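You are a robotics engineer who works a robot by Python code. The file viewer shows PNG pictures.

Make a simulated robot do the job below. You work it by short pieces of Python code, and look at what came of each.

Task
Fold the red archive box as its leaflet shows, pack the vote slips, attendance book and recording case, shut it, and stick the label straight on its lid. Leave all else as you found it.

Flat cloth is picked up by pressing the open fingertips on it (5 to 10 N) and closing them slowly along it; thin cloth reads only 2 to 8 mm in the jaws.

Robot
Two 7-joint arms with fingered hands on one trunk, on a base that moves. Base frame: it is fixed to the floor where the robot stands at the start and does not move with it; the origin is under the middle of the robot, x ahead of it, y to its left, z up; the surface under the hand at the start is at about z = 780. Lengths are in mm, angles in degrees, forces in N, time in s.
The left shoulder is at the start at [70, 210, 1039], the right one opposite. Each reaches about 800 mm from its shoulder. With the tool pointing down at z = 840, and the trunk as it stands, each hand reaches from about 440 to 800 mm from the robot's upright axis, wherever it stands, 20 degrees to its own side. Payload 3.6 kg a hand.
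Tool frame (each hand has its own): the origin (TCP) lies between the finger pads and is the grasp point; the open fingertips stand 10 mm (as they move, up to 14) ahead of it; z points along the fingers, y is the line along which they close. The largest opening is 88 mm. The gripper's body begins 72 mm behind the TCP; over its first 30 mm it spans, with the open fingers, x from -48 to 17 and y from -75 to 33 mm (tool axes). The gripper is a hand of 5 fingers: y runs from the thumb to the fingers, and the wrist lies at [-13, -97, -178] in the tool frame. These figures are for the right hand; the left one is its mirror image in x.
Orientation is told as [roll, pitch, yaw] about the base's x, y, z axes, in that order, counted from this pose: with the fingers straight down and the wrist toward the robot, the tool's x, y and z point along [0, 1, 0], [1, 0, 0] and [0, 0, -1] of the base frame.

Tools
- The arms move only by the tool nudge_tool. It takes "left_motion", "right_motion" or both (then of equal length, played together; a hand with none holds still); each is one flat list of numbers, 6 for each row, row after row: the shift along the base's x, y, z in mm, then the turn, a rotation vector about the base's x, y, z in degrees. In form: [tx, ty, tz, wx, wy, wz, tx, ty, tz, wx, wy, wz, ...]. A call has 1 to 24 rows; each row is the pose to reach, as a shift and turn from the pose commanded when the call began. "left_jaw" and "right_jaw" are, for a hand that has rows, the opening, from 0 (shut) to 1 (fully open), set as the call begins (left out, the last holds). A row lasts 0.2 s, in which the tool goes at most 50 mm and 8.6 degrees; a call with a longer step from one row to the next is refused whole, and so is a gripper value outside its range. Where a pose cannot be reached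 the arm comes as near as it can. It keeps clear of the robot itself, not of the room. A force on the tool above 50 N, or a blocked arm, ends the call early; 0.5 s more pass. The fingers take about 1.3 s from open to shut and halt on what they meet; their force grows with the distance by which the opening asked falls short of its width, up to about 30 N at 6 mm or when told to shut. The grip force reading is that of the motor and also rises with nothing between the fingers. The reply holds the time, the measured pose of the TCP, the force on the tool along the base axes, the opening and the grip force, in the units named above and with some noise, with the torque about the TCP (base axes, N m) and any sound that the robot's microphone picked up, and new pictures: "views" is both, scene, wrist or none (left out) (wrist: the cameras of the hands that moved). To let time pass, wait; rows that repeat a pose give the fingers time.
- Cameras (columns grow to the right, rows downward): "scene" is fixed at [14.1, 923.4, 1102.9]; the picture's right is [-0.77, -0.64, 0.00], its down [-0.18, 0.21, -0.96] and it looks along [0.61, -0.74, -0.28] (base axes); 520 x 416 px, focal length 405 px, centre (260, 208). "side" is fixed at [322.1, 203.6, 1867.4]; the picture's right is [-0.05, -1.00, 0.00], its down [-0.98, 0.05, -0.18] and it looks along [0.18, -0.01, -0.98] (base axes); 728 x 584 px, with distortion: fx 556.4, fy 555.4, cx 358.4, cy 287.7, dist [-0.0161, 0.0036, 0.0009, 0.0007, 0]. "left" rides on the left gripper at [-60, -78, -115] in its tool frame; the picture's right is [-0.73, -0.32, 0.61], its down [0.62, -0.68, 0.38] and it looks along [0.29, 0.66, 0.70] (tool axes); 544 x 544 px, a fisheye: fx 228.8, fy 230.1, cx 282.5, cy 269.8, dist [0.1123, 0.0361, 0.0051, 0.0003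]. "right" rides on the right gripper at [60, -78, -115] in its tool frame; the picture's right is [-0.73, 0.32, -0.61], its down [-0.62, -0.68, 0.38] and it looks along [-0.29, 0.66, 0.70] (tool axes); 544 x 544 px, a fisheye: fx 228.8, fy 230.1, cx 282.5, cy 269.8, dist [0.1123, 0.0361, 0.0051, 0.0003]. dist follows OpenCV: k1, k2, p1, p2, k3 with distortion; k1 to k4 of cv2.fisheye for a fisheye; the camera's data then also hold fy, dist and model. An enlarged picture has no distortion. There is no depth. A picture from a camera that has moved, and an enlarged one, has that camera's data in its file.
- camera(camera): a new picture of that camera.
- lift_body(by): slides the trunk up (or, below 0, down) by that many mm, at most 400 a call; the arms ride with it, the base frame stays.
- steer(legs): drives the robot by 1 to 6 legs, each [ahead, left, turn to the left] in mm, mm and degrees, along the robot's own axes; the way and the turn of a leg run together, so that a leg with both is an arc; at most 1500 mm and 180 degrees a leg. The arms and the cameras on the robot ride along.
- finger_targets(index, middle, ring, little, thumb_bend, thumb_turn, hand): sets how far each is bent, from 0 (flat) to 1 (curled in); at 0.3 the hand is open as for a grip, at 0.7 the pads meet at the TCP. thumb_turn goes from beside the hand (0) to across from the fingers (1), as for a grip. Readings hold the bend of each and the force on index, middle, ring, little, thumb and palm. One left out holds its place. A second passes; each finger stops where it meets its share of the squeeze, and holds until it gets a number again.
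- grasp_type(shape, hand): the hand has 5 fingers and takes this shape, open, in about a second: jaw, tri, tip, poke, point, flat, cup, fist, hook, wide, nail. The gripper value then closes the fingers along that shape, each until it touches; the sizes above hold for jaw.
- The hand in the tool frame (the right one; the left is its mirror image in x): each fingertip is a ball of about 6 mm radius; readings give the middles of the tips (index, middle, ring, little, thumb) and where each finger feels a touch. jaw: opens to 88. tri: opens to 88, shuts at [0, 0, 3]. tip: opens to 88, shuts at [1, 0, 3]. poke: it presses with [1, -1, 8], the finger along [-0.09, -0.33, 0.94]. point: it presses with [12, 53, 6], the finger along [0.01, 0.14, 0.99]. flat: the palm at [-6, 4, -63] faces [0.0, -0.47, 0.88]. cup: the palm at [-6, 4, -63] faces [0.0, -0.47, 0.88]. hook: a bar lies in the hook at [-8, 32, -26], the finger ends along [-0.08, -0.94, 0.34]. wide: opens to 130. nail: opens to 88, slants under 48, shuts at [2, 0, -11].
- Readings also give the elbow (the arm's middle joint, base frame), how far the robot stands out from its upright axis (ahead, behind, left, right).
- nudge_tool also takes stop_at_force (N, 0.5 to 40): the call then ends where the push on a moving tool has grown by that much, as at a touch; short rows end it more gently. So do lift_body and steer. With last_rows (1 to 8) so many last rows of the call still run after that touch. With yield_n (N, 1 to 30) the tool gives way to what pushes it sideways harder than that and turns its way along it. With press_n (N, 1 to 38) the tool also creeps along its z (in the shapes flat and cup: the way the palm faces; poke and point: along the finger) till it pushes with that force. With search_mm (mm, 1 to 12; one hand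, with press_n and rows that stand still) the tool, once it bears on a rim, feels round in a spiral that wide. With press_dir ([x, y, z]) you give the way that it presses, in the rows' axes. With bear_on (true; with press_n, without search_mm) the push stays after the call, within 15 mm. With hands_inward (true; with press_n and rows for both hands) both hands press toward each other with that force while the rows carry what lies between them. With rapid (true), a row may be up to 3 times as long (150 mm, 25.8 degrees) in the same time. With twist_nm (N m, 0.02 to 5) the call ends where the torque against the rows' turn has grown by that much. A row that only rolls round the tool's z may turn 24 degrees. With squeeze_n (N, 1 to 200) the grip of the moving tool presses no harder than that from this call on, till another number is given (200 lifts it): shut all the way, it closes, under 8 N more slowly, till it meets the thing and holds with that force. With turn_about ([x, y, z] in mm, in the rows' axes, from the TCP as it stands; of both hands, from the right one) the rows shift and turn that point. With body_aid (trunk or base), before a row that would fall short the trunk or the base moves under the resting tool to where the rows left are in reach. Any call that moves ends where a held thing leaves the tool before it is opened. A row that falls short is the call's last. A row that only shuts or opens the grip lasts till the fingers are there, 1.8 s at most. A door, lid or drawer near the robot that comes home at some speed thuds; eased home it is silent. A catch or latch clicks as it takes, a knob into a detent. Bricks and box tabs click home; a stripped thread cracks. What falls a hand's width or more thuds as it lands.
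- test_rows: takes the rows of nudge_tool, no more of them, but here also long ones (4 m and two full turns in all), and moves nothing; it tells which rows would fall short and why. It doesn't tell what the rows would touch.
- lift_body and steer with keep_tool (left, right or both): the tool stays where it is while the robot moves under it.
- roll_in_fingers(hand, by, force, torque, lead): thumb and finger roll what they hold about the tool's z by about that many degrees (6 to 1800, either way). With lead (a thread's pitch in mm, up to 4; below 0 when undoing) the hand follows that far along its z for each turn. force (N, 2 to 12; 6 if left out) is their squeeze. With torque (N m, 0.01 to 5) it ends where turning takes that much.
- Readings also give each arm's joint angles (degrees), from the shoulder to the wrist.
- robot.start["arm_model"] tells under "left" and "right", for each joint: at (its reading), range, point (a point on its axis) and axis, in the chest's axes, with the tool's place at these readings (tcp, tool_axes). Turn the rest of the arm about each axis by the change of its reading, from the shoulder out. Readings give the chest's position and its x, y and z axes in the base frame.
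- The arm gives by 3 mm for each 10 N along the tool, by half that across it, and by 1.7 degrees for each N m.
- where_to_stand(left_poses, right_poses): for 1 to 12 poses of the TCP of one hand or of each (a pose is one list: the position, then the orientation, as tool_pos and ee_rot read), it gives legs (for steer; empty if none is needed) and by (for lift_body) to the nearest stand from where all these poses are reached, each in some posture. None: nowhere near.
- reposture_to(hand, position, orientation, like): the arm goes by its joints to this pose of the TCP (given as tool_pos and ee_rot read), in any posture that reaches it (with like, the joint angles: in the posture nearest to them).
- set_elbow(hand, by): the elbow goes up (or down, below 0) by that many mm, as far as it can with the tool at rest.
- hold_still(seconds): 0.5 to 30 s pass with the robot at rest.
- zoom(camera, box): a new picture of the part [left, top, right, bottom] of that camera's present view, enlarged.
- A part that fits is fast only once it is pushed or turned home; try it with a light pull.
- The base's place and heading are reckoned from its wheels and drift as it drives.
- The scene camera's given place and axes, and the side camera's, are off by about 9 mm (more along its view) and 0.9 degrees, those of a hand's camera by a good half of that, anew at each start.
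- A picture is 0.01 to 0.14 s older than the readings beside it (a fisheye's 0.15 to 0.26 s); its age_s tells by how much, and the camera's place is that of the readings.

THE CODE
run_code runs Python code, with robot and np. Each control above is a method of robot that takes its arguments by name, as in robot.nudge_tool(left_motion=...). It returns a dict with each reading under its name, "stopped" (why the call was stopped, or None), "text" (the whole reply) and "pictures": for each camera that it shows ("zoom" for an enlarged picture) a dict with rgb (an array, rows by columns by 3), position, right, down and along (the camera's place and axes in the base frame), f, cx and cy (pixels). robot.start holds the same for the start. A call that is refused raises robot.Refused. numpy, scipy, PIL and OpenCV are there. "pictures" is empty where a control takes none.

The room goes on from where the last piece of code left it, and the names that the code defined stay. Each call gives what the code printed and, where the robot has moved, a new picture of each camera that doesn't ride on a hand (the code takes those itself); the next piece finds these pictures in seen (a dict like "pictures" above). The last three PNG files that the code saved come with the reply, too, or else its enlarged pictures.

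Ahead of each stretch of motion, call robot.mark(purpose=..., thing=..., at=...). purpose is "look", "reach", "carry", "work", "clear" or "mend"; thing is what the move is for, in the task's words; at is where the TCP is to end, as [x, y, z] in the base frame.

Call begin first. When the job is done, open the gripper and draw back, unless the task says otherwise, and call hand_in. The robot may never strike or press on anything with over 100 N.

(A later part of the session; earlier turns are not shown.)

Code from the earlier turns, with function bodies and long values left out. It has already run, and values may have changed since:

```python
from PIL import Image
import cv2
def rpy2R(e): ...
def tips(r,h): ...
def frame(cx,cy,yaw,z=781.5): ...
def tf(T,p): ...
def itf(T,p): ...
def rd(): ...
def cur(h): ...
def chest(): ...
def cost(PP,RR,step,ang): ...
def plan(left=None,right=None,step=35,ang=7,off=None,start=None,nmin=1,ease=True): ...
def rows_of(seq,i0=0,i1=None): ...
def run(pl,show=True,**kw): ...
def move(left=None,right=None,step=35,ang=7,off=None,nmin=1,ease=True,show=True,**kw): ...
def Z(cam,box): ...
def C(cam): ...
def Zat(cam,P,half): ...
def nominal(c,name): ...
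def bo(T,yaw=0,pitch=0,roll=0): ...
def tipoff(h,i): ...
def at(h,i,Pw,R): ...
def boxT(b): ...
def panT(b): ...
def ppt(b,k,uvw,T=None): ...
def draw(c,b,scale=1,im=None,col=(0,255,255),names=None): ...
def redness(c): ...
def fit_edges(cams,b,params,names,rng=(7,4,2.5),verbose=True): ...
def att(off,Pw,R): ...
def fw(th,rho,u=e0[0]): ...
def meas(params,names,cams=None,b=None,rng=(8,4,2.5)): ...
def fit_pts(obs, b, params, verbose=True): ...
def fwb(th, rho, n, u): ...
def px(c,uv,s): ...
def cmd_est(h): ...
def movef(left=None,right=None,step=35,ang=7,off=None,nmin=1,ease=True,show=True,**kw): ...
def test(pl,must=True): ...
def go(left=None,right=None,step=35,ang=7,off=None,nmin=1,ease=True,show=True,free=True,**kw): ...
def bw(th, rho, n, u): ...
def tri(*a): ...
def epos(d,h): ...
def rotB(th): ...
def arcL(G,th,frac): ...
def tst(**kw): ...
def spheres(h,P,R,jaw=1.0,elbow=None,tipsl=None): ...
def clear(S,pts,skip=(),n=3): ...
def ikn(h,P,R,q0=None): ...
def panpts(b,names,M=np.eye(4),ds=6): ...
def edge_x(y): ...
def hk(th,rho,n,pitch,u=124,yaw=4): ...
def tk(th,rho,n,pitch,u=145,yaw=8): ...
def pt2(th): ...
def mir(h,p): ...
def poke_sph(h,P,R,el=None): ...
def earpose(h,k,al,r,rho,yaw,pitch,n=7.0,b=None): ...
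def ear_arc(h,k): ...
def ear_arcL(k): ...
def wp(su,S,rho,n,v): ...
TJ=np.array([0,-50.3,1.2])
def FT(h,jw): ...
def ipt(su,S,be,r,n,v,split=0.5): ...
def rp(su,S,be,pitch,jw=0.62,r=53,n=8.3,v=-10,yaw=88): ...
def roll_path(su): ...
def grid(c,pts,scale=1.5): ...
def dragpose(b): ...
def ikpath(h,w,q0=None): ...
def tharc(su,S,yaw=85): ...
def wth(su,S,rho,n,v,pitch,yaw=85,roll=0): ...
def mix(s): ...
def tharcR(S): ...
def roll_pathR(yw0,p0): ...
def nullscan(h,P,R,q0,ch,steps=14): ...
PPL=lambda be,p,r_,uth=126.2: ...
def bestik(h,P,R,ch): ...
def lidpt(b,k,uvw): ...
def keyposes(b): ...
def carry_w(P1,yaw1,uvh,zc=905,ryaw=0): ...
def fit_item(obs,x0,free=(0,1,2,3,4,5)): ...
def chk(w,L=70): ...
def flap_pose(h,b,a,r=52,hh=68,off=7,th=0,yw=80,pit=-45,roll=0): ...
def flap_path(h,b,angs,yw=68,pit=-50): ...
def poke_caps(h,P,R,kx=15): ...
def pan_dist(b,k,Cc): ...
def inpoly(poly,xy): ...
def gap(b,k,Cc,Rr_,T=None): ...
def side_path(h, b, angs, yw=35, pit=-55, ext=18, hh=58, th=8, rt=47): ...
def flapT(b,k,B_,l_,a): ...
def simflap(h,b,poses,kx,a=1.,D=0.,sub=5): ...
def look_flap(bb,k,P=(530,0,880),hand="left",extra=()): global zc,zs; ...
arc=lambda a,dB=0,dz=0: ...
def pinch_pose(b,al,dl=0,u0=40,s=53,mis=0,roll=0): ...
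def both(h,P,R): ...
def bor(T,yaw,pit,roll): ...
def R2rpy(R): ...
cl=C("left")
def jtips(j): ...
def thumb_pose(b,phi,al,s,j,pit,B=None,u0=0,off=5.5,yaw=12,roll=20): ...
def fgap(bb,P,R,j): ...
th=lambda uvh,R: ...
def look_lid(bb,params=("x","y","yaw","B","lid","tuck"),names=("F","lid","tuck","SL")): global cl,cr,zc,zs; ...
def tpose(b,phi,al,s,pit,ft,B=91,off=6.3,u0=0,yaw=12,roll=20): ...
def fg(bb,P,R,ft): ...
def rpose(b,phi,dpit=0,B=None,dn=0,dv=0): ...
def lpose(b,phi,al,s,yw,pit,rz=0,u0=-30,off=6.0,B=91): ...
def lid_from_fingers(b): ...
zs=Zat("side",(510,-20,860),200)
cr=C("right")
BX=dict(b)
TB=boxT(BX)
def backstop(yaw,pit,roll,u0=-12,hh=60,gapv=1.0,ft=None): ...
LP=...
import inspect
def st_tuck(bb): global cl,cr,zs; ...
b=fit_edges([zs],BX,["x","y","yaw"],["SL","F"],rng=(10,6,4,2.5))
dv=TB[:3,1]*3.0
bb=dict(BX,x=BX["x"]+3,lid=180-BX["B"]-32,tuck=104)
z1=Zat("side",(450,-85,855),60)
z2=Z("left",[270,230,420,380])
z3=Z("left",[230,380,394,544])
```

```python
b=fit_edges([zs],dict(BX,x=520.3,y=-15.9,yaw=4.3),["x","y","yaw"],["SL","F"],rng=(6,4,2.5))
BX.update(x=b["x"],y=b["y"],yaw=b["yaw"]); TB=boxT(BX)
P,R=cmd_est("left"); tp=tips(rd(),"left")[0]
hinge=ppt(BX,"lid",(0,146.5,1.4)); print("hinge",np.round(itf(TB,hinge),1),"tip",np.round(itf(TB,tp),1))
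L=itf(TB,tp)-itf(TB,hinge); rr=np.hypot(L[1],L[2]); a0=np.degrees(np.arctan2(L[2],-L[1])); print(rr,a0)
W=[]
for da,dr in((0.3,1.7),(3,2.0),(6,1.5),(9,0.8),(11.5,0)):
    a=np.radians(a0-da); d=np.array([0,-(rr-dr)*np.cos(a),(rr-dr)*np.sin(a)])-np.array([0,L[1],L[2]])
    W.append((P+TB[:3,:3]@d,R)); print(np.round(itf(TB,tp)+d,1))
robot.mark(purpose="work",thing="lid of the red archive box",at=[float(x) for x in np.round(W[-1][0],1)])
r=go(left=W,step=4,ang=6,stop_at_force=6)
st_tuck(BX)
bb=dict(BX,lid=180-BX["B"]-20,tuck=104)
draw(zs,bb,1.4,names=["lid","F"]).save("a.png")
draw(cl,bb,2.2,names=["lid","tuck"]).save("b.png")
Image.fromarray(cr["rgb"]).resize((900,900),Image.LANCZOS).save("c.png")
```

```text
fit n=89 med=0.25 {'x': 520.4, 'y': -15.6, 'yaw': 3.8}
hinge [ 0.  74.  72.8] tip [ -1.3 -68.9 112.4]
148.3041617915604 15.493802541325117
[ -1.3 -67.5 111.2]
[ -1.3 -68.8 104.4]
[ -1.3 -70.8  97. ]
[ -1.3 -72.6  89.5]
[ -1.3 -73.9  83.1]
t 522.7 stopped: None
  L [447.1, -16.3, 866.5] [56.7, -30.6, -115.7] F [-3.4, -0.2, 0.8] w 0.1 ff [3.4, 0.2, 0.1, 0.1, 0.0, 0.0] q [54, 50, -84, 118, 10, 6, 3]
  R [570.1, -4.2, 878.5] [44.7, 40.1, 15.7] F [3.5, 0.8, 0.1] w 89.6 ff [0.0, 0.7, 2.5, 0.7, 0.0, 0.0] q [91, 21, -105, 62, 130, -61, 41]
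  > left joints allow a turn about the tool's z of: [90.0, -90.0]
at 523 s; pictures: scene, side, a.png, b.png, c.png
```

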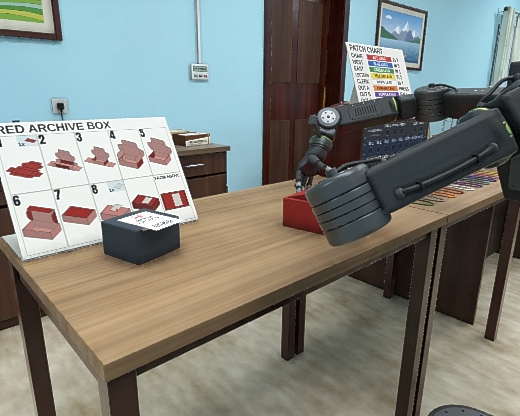

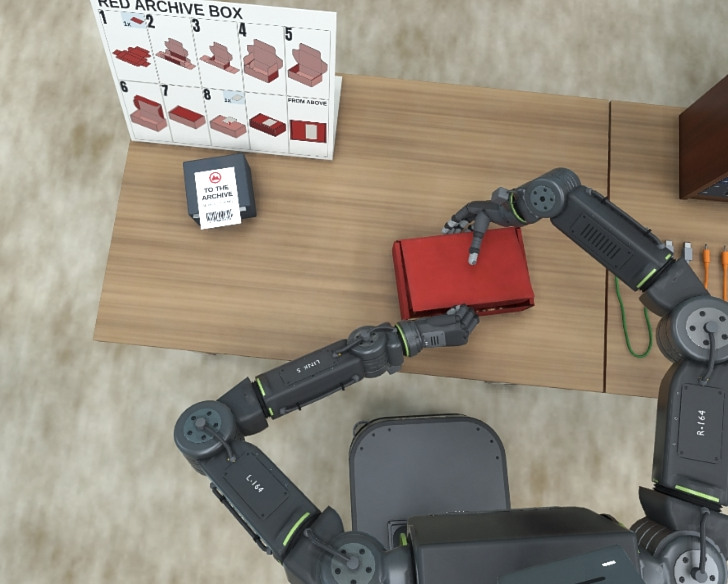

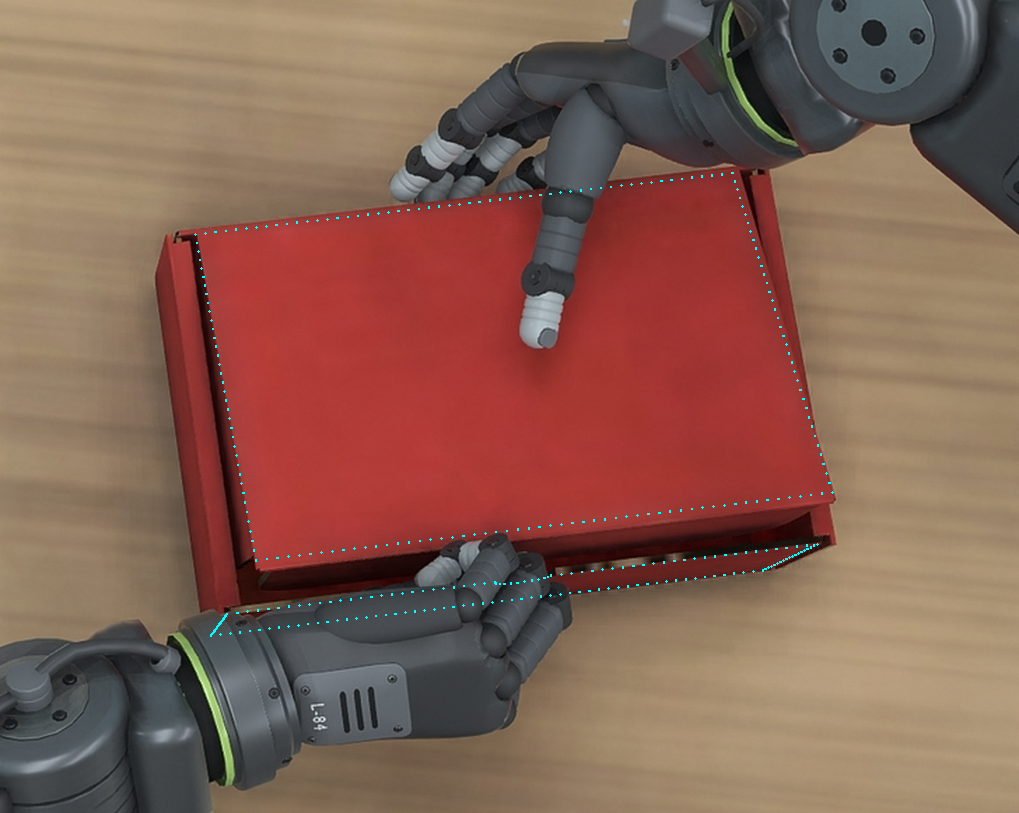

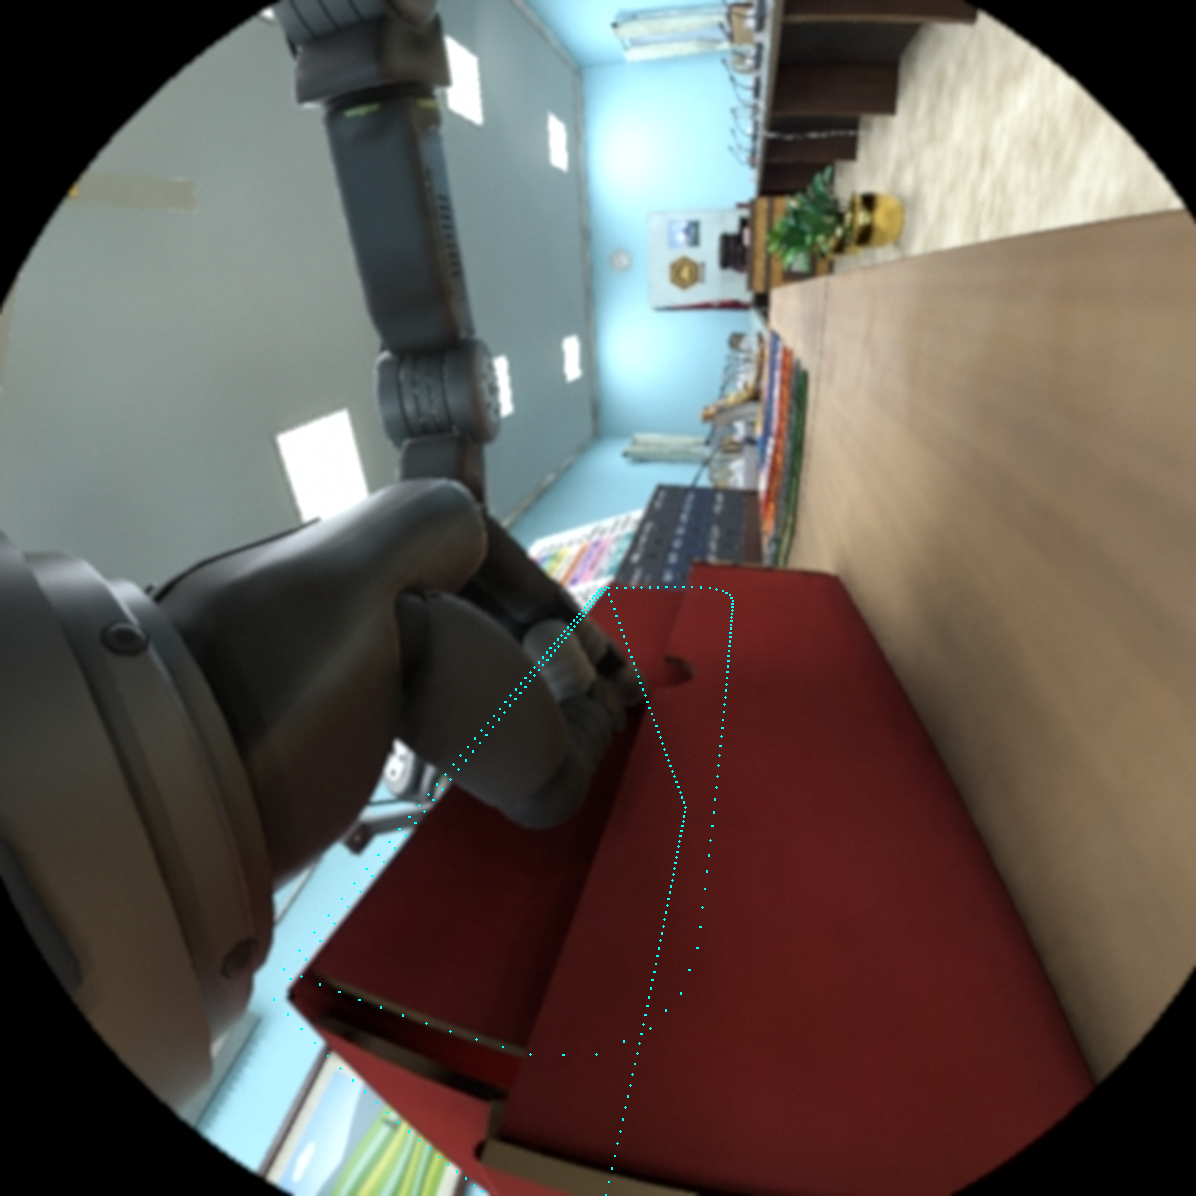

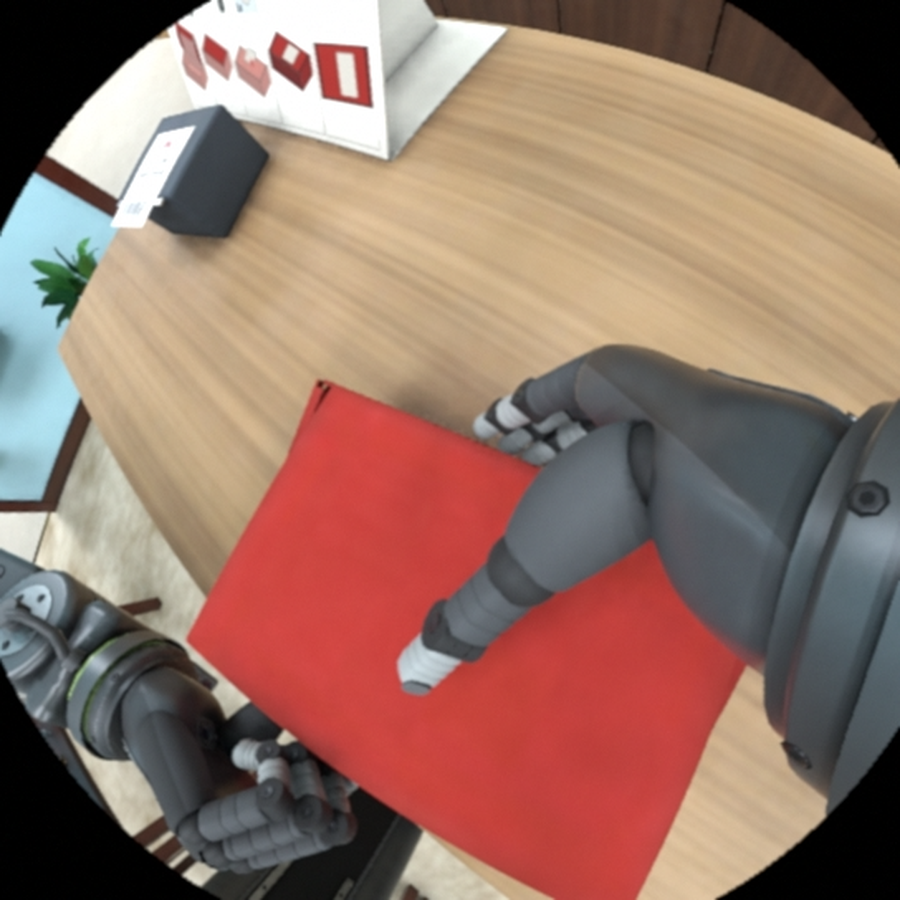

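```python
zl=Zat("side",(680,440,858),100); zl2=Zat("scene",(670,440,845),95)
Image.fromarray(zl["rgb"]).resize((1100,880),Image.LANCZOS).save("a.png")
Image.fromarray(zl2["rgb"]).resize((1100,880),Image.LANCZOS).save("b.png")
z3=Z("side",[195,75,345,165])
Image.fromarray(z3["rgb"]).resize((1400,int(1400*z3["rgb"].shape[0]/z3["rgb"].shape[1])),Image.LANCZOS).save("c.png")
print(zl["rgb"].shape,zl2["rgb"].shape,z3["rgb"].shape)
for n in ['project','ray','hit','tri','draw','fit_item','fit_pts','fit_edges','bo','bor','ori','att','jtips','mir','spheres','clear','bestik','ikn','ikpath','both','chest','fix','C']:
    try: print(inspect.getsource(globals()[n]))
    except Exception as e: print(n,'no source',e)
```

```text
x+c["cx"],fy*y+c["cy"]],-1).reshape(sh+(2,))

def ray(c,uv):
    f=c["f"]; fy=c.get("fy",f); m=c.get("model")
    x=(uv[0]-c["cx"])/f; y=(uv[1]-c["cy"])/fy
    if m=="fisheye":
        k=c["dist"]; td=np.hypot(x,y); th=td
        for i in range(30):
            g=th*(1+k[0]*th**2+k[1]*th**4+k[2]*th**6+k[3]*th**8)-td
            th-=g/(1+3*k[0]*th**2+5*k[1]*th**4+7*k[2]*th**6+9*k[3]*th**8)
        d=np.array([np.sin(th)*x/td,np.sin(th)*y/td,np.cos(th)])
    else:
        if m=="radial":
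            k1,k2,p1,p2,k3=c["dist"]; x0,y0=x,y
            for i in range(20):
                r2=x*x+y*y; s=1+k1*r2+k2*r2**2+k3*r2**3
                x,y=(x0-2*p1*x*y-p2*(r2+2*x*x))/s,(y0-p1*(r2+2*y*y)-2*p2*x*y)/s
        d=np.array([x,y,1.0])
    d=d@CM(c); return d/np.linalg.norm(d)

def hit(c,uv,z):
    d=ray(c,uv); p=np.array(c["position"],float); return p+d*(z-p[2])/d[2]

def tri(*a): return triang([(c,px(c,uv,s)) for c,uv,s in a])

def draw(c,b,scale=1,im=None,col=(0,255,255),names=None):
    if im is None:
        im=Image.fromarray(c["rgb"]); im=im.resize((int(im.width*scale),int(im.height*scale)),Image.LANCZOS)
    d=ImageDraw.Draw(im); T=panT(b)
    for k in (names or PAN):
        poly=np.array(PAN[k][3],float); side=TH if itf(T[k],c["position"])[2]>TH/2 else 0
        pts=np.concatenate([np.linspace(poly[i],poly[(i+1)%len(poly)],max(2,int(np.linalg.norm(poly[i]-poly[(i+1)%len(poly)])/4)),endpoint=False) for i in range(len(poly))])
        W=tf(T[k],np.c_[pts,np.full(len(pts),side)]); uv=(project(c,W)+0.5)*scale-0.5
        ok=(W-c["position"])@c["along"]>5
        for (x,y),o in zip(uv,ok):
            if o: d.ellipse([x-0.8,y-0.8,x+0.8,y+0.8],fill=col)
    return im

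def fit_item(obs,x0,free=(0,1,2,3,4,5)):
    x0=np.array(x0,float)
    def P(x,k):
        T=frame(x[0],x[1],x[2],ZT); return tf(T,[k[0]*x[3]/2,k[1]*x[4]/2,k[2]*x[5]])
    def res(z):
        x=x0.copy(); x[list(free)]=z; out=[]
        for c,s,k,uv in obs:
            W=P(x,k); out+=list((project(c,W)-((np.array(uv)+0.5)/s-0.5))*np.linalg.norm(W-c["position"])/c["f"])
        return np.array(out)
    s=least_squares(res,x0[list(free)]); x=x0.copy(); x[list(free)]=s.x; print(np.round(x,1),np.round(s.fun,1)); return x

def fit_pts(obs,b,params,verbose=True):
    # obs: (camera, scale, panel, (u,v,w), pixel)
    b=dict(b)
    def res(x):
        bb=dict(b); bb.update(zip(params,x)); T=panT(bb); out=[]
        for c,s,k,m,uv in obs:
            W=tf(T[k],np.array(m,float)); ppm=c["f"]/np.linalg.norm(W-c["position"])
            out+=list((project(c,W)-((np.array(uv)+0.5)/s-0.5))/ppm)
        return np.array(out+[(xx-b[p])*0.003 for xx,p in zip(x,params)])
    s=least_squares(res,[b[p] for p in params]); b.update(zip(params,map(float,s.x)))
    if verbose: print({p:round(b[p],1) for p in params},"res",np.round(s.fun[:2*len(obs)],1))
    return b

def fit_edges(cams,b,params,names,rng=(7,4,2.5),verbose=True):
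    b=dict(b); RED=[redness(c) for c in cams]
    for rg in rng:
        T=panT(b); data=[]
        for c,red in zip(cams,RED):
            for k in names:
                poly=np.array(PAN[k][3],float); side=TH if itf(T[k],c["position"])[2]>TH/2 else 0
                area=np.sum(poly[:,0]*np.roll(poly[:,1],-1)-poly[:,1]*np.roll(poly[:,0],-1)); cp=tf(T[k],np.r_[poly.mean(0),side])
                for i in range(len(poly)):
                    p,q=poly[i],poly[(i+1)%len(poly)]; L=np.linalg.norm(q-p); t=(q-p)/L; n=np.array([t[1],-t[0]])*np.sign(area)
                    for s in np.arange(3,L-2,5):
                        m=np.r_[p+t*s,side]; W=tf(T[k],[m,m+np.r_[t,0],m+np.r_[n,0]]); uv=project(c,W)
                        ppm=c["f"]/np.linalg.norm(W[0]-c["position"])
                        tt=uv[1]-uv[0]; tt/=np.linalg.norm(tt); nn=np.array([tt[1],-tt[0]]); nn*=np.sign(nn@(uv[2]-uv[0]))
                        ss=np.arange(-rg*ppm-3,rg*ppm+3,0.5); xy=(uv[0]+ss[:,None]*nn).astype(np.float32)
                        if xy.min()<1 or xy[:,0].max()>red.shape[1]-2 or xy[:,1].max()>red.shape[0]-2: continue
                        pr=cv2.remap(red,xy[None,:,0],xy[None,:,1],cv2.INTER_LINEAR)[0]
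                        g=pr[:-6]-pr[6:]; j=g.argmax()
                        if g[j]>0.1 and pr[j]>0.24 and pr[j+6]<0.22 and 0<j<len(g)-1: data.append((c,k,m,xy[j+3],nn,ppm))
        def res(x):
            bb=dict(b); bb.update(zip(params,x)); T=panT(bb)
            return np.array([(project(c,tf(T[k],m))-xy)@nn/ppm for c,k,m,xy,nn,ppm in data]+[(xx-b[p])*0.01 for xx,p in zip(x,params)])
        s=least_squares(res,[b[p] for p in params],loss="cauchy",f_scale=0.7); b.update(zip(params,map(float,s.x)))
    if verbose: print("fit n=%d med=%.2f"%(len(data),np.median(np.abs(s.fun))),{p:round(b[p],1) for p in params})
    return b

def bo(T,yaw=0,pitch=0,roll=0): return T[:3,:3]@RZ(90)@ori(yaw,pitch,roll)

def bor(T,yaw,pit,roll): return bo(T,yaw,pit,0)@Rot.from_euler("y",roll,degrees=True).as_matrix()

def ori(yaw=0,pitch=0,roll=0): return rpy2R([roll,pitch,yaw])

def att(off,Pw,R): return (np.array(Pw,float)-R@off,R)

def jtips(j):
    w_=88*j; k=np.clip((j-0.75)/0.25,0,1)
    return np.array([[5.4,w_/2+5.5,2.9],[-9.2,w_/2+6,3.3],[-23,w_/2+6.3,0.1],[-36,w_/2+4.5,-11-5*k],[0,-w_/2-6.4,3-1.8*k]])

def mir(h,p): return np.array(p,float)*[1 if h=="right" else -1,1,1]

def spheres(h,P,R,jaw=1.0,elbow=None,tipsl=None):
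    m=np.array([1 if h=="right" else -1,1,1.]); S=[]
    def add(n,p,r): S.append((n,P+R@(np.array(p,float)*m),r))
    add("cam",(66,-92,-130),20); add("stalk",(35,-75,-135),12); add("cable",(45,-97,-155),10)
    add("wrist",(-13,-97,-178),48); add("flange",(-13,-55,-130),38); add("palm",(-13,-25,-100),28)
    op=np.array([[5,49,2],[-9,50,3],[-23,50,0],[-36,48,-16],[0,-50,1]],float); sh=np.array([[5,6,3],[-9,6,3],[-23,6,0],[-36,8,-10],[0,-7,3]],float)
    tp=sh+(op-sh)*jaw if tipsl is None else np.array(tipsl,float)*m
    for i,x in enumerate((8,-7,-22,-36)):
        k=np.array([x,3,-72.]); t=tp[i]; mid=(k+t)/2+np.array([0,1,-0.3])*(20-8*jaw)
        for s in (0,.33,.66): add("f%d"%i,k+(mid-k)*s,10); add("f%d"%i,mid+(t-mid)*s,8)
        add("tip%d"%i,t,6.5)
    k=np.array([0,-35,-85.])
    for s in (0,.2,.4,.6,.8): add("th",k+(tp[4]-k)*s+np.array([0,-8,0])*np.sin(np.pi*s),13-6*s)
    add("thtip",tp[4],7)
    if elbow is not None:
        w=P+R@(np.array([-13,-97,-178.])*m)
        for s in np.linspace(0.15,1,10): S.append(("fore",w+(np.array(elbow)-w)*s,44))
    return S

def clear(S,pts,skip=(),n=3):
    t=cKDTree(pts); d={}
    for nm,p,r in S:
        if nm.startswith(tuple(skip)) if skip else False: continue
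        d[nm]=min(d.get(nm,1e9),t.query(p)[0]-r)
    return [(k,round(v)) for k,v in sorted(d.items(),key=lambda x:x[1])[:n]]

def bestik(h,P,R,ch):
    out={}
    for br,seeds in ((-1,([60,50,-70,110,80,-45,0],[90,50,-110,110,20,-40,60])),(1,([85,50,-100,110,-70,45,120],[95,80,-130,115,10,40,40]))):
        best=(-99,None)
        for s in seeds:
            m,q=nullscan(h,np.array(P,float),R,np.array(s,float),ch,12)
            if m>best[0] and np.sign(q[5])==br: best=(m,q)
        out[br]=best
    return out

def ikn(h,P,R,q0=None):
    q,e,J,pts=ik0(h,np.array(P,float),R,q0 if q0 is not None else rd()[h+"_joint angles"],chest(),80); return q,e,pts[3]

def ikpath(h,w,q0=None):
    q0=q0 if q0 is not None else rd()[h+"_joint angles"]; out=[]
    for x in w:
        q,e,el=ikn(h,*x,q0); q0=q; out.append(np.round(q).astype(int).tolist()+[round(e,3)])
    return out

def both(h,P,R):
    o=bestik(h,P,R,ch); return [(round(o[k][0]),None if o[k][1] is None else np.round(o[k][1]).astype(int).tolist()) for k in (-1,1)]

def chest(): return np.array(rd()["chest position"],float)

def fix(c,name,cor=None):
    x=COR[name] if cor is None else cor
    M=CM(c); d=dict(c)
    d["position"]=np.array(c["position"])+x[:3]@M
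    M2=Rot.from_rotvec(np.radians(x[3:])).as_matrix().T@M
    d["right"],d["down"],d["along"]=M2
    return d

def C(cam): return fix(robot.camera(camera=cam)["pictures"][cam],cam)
at 523 s; pictures: a.png, b.png, c.png
```

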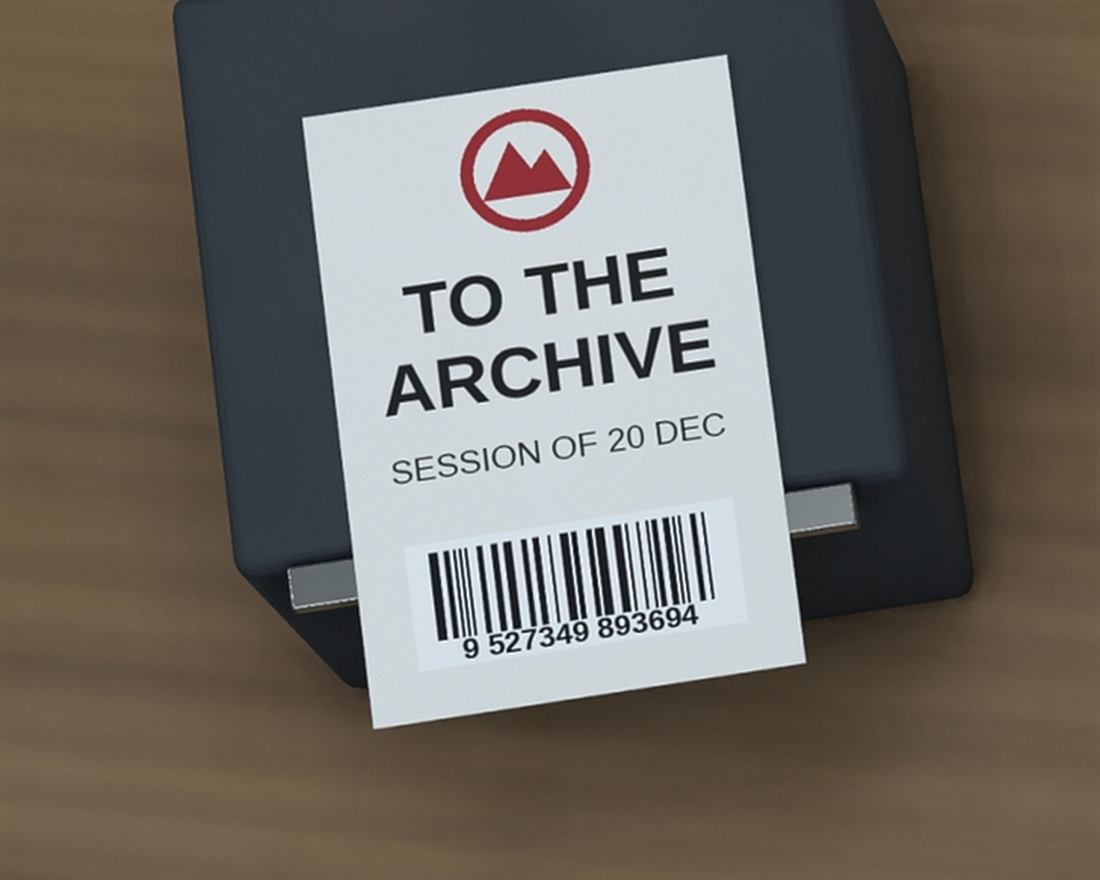

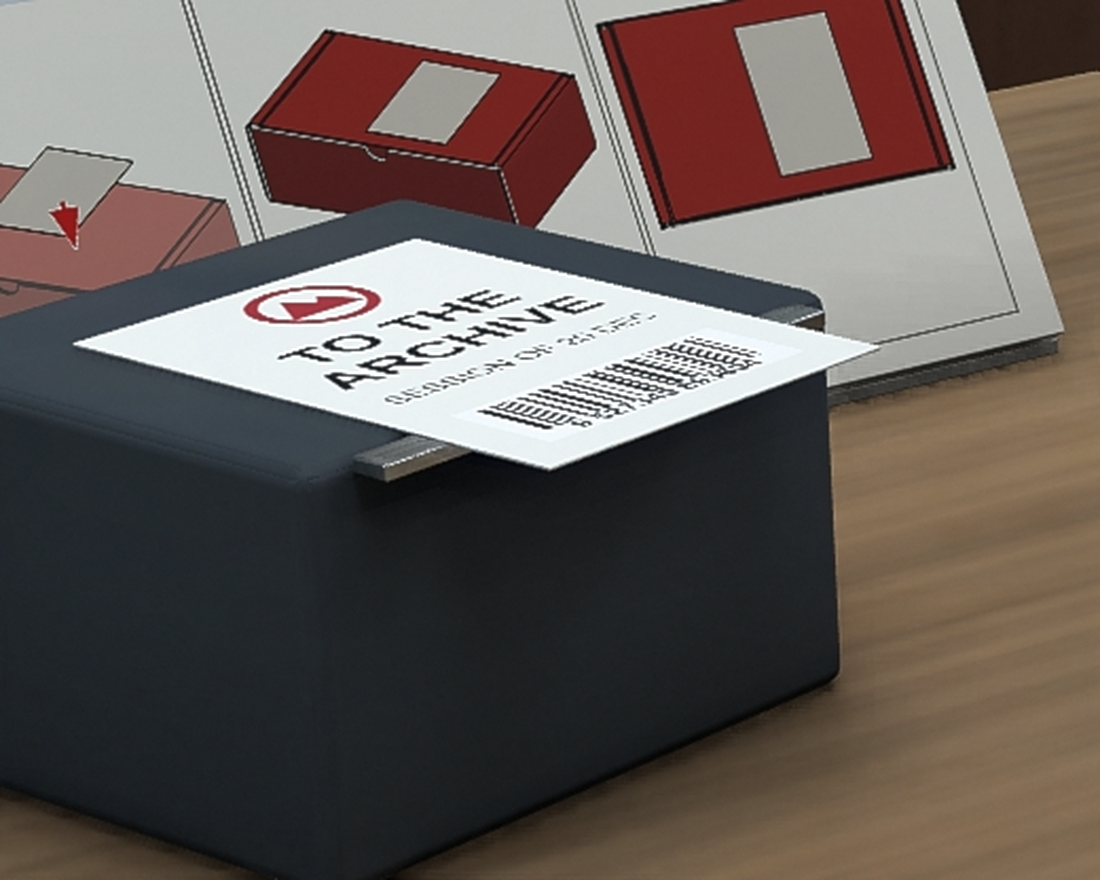

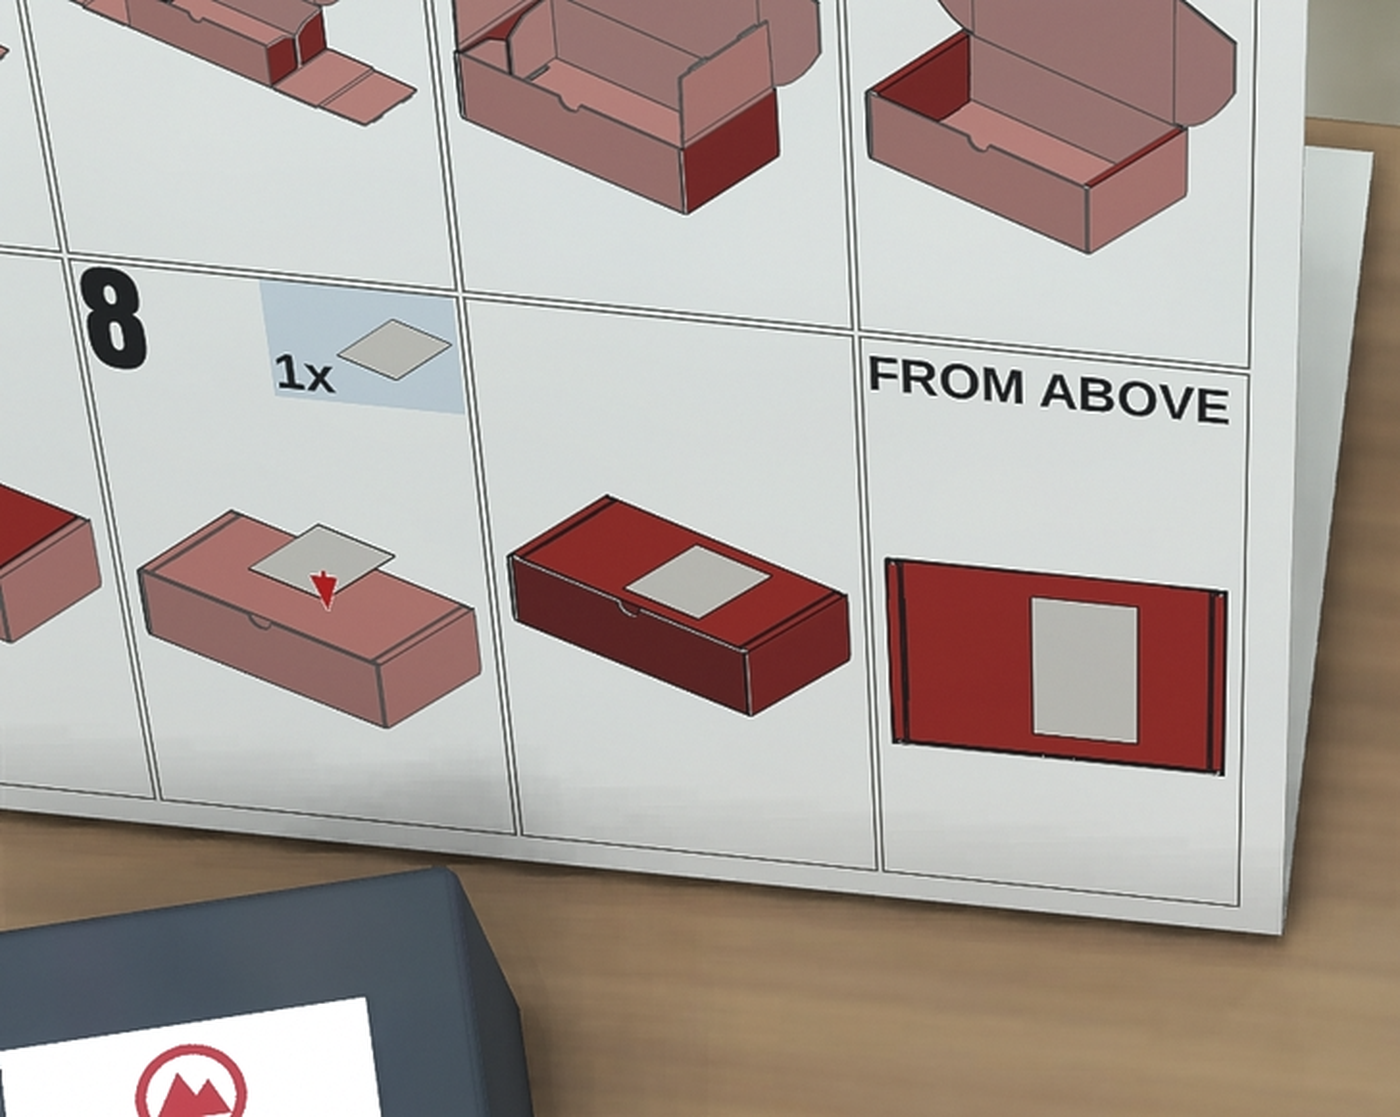

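```python
s1=1100/zl["rgb"].shape[1]; s2=1100/zl2["rgb"].shape[1]; print(zl["rgb"].shape,zl2["rgb"].shape)
PTS={"BL":((302,118),(72,343)),"BR":((727,54),(416,239)),"FR":((806,662),(882,347)),"FL":((373,729),(552,469)),"lipL":((293,609),(385,467)),"lipR":((857,524),(824,312))}
LC={}
for k,(a,b_) in PTS.items():
    o=tri((zl,a,s1),(zl2,b_,s2)); print(k,o); LC[k]=np.array(o[0] if isinstance(o,tuple) else o)
# leaflet "from above": homography on the box outline
src=np.float32([[885,558],[1227,591],[1224,775],[892,742]]); dst=np.float32([[-120.3,76.5],[120.3,76.5],[120.3,-76.5],[-120.3,-76.5]])
H=cv2.getPerspectiveTransform(src,dst); print(cv2.perspectiveTransform(np.float32([[[1030,597],[1138,607],[1138,744],[1033,733]]]),H).round(1))
```

```text
(581, 728, 3) (416, 520, 3)
BL [742.2 483.3 857.6]
BR [750.5 407.6 857.3]
FR [637.  395.3 857.2]
FL [628.5 470.9 857.2]
lipL [651.7 485.4 856.1]
lipR [662.4 386.4 856.1]
[[[-18.2  56.2]
  [ 58.   56.6]
  [ 58.2 -57.3]
  [-17.6 -56.8]]]
at 523 s; pictures: none, as the robot has not moved
```

```python
am=robot.start["arm_model"]["left"]; 
print({k:(v if k not in('joints',) else None) for k,v in am.items()} if isinstance(am,dict) else am)
print("TJ",TJ); print("chest",chest(),rd().get("trunk travel"))
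cl_=(LC["BL"]+LC["BR"]+LC["FL"]+LC["FR"])/4; ax=(LC["BL"]+LC["BR"]-LC["FL"]-LC["FR"])/2; yl=np.degrees(np.arctan2(ax[1],ax[0])); print(cl_,yl,np.linalg.norm(ax))
TL=frame(cl_[0],cl_[1],yl,857.3); print(TL)
ch=chest()
for pit in (-55,-60,-65,-70):
    R=bo(TL,0,pit,0); P,R=att(np.array([1,0,3.]),tf(TL,[0,-45,0]),R)
    S=spheres("left",P,R,0.0); low=sorted([(round(p[2]-r-780),n) for n,p,r in S])[:2]
    print("grasp",pit,np.round(P),both("left",P,R),low)
for pit in (-55,-60,-65,-70,-80):
    R=bo(TB,0,pit,0); P,R=att(np.array([1,0,3.]),tf(TB,[20,-43,75+20]),R)
    S=spheres("left",P,R,0.0); low=sorted([(round(p[2]-r-780),n) for n,p,r in S])[:2]
    print("place",pit,np.round(P),both("left",P,R),low)
```

```text
{'at': [3.22, 107.43, 14.64, 126.11, 90.09, -65.17, 43.41], 'range': [[-66.0, 170.0], [-23.0, 147.0], [-147.0, 147.0], [2.0, 144.0], [-164.0, 164.0], [-81.0, 81.0], [-172.0, 172.0]], 'point': [[67.4, 141.0, 0.5], [67.4, 209.0, 0.6], [65.8, 296.7, 28.2], [89.7, 499.3, 101.3], [178.2, 462.3, 119.4], [332.5, 338.8, 132.0], [365.8, 338.9, 88.2]], 'axis': [[0.0, -1.0, -0.0013], [0.9983, -0.0001, 0.0587], [0.0176, -0.9537, -0.3002], [0.3066, 0.291, -0.9063], [-0.7792, 0.6236, -0.0634], [-0.5471, -0.726, -0.4165], [-0.6047, -0.0012, 0.7964]], 'slides': [False, False, False, False, False, False, False], 'tcp': [430.1, 326.5, -45.5], 'tool_axes': [[-0.0003, 1.0, 0.0013], [1.0, 0.0003, 0.0037], [0.0037, 0.0013, -1.0]]}
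TJ [  0.  -50.3   1.2]
chest [   3.9   -0.1 1091.1] None
[689.6 439.3 857.3] 6.202439252638845 114.25426366375397
[[  0.1   1.    0.  689.6]
 [ -1.    0.1   0.  439.3]
 [  0.    0.    1.  857.3]
 [  0.    0.    0.    1. ]]
grasp -55 [643. 433. 859.] [(58, [14, 48, -13, 86, -44, -12, 93]), (41, [46, 68, -71, 86, 123, 35, -43])] [(54, 'wrist'), (58, 'cam')]
grasp -60 [642. 433. 859.] [(58, [11, 35, 1, 84, -48, -2, 81]), (42, [44, 66, -70, 84, 114, 39, -36])] [(36, 'wrist'), (44, 'cam')]
grasp -65 [642. 433. 859.] [(27, [22, 57, -37, 81, -84, -32, 145]), (54, [11, 31, 3, 81, 18, 7, 12])] [(18, 'wrist'), (30, 'cam')]
grasp -70 [642. 433. 858.] [(19, [26, 57, -45, 77, -90, -40, 153]), (56, [12, 33, 0, 77, 30, 16, 2])] [(0, 'wrist'), (16, 'cam')]
place -55 [476. -40. 877.] [(21, [4, -2, -52, 114, -72, -60, 59]), (1, [22, 8, -68, 114, 118, 80, -113])] [(71, 'wrist'), (76, 'cam')]
place -60 [476. -40. 876.] [(22, [5, 0, -54, 112, -79, -59, 66]), (5, [19, 8, -67, 112, 110, 76, -109])] [(53, 'wrist'), (62, 'cam')]
place -65 [476. -40. 876.] [(23, [3, 0, -53, 109, -87, -56, 73]), (9, [17, 8, -66, 109, 103, 72, -105])] [(36, 'wrist'), (48, 'cam')]
place -70 [476. -40. 876.] [(25, [4, 2, -54, 106, -94, -56, 80]), (11, [15, 8, -65, 106, 95, 70, -100])] [(18, 'wrist'), (34, 'cam')]
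place -80 [476. -40. 876.] [(24, [3, 1, -53, 100, -112, -56, 96]), (13, [14, 8, -65, 100, 80, 68, -88])] [(-17, 'wrist'), (7, 'cam')]
at 523 s; pictures: none, as the robot has not moved
```

```python
Pl,Rl=cmd_est("left"); Pr,Rr_=cmd_est("right"); vb=TB[:3,1]; ub=TB[:3,0]
wl1=[(Pl-vb*14+[0,0,3],Rl),(Pl-vb*36-ub*22+[0,0,22],Rl)]
Rmid=rpy2R([36,31,15])
wr1=[(Pr+vb*5+[0,0,10],Rr_),(Pr+vb*2+[0,0,48],Rmid)]
bb=dict(BX,lid=180-BX["B"]-24,tuck=103)
pts=panpts(bb,["lid","tuck","F","B","SL","SR"]) if 'names' in inspect.signature(panpts).parameters or len(inspect.signature(panpts).parameters)>1 else panpts(bb)
for P,R in wr1: print("R",clear(spheres("right",P,R,1.0),pts))
for P,R in wl1: print("L",clear(poke_sph("left",P,R),pts))
print(tst(left=wl1,right=wr1))
```

```text
R [('tip2', 5), ('tip1', 8), ('f2', 8)]
R [('tip2', 33), ('tip1', 38), ('tip3', 41)]
L [('lit', 18), ('ring', 21), ('thk', 22)]
L [('lit', 44), ('ring', 46), ('thk', 49)]
every row is in reach
at 523 s; pictures: scene, side
```

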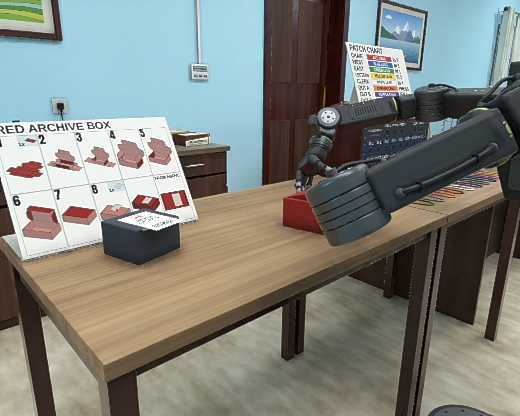

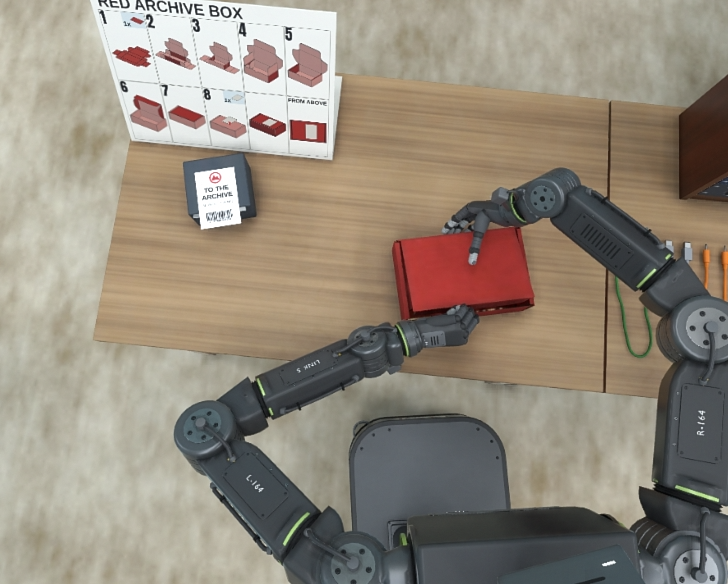

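```python
robot.mark(purpose="clear",thing="tuck flap of the red archive box's lid",at=[float(x) for x in np.round(wl1[-1][0],1)])
r=go(left=wl1,right=wr1,step=16,ang=6)
st_tuck(BX)
bb=dict(BX,lid=180-BX["B"]-19,tuck=102)
draw(zs,bb,1.4,names=["lid","F"]).save("a.png")
draw(cl,bb,2.0,names=["lid","tuck"]).save("b.png")
draw(cr,bb,1.7,names=["lid"]).save("c.png")
```

```text
t 524.2 stopped: None
  L [409.7, 4.4, 886.9] [56.7, -30.4, -115.4] F [-0.4, 0.0, 0.7] w 0.1 ff [0.1, 0.0, 0.0, 0.0, 0.0, 0.0] q [52, 58, -82, 128, 10, 3, 3]
  R [571.7, -4.2, 923.6] [36.0, 31.4, 15.1] F [-0.8, -0.2, 0.0] w 89.6 ff [0.0, 0.0, 0.1, 0.0, 0.0, 0.0] q [100, 22, -107, 69, 126, -59, 42]
  > left joints allow a turn about the tool's z of: [80.0, -90.0]
  > right joints allow a turn about the tool's z of: [50.0, -70.0]
at 524 s; pictures: scene, side, a.png, b.png, c.png
```

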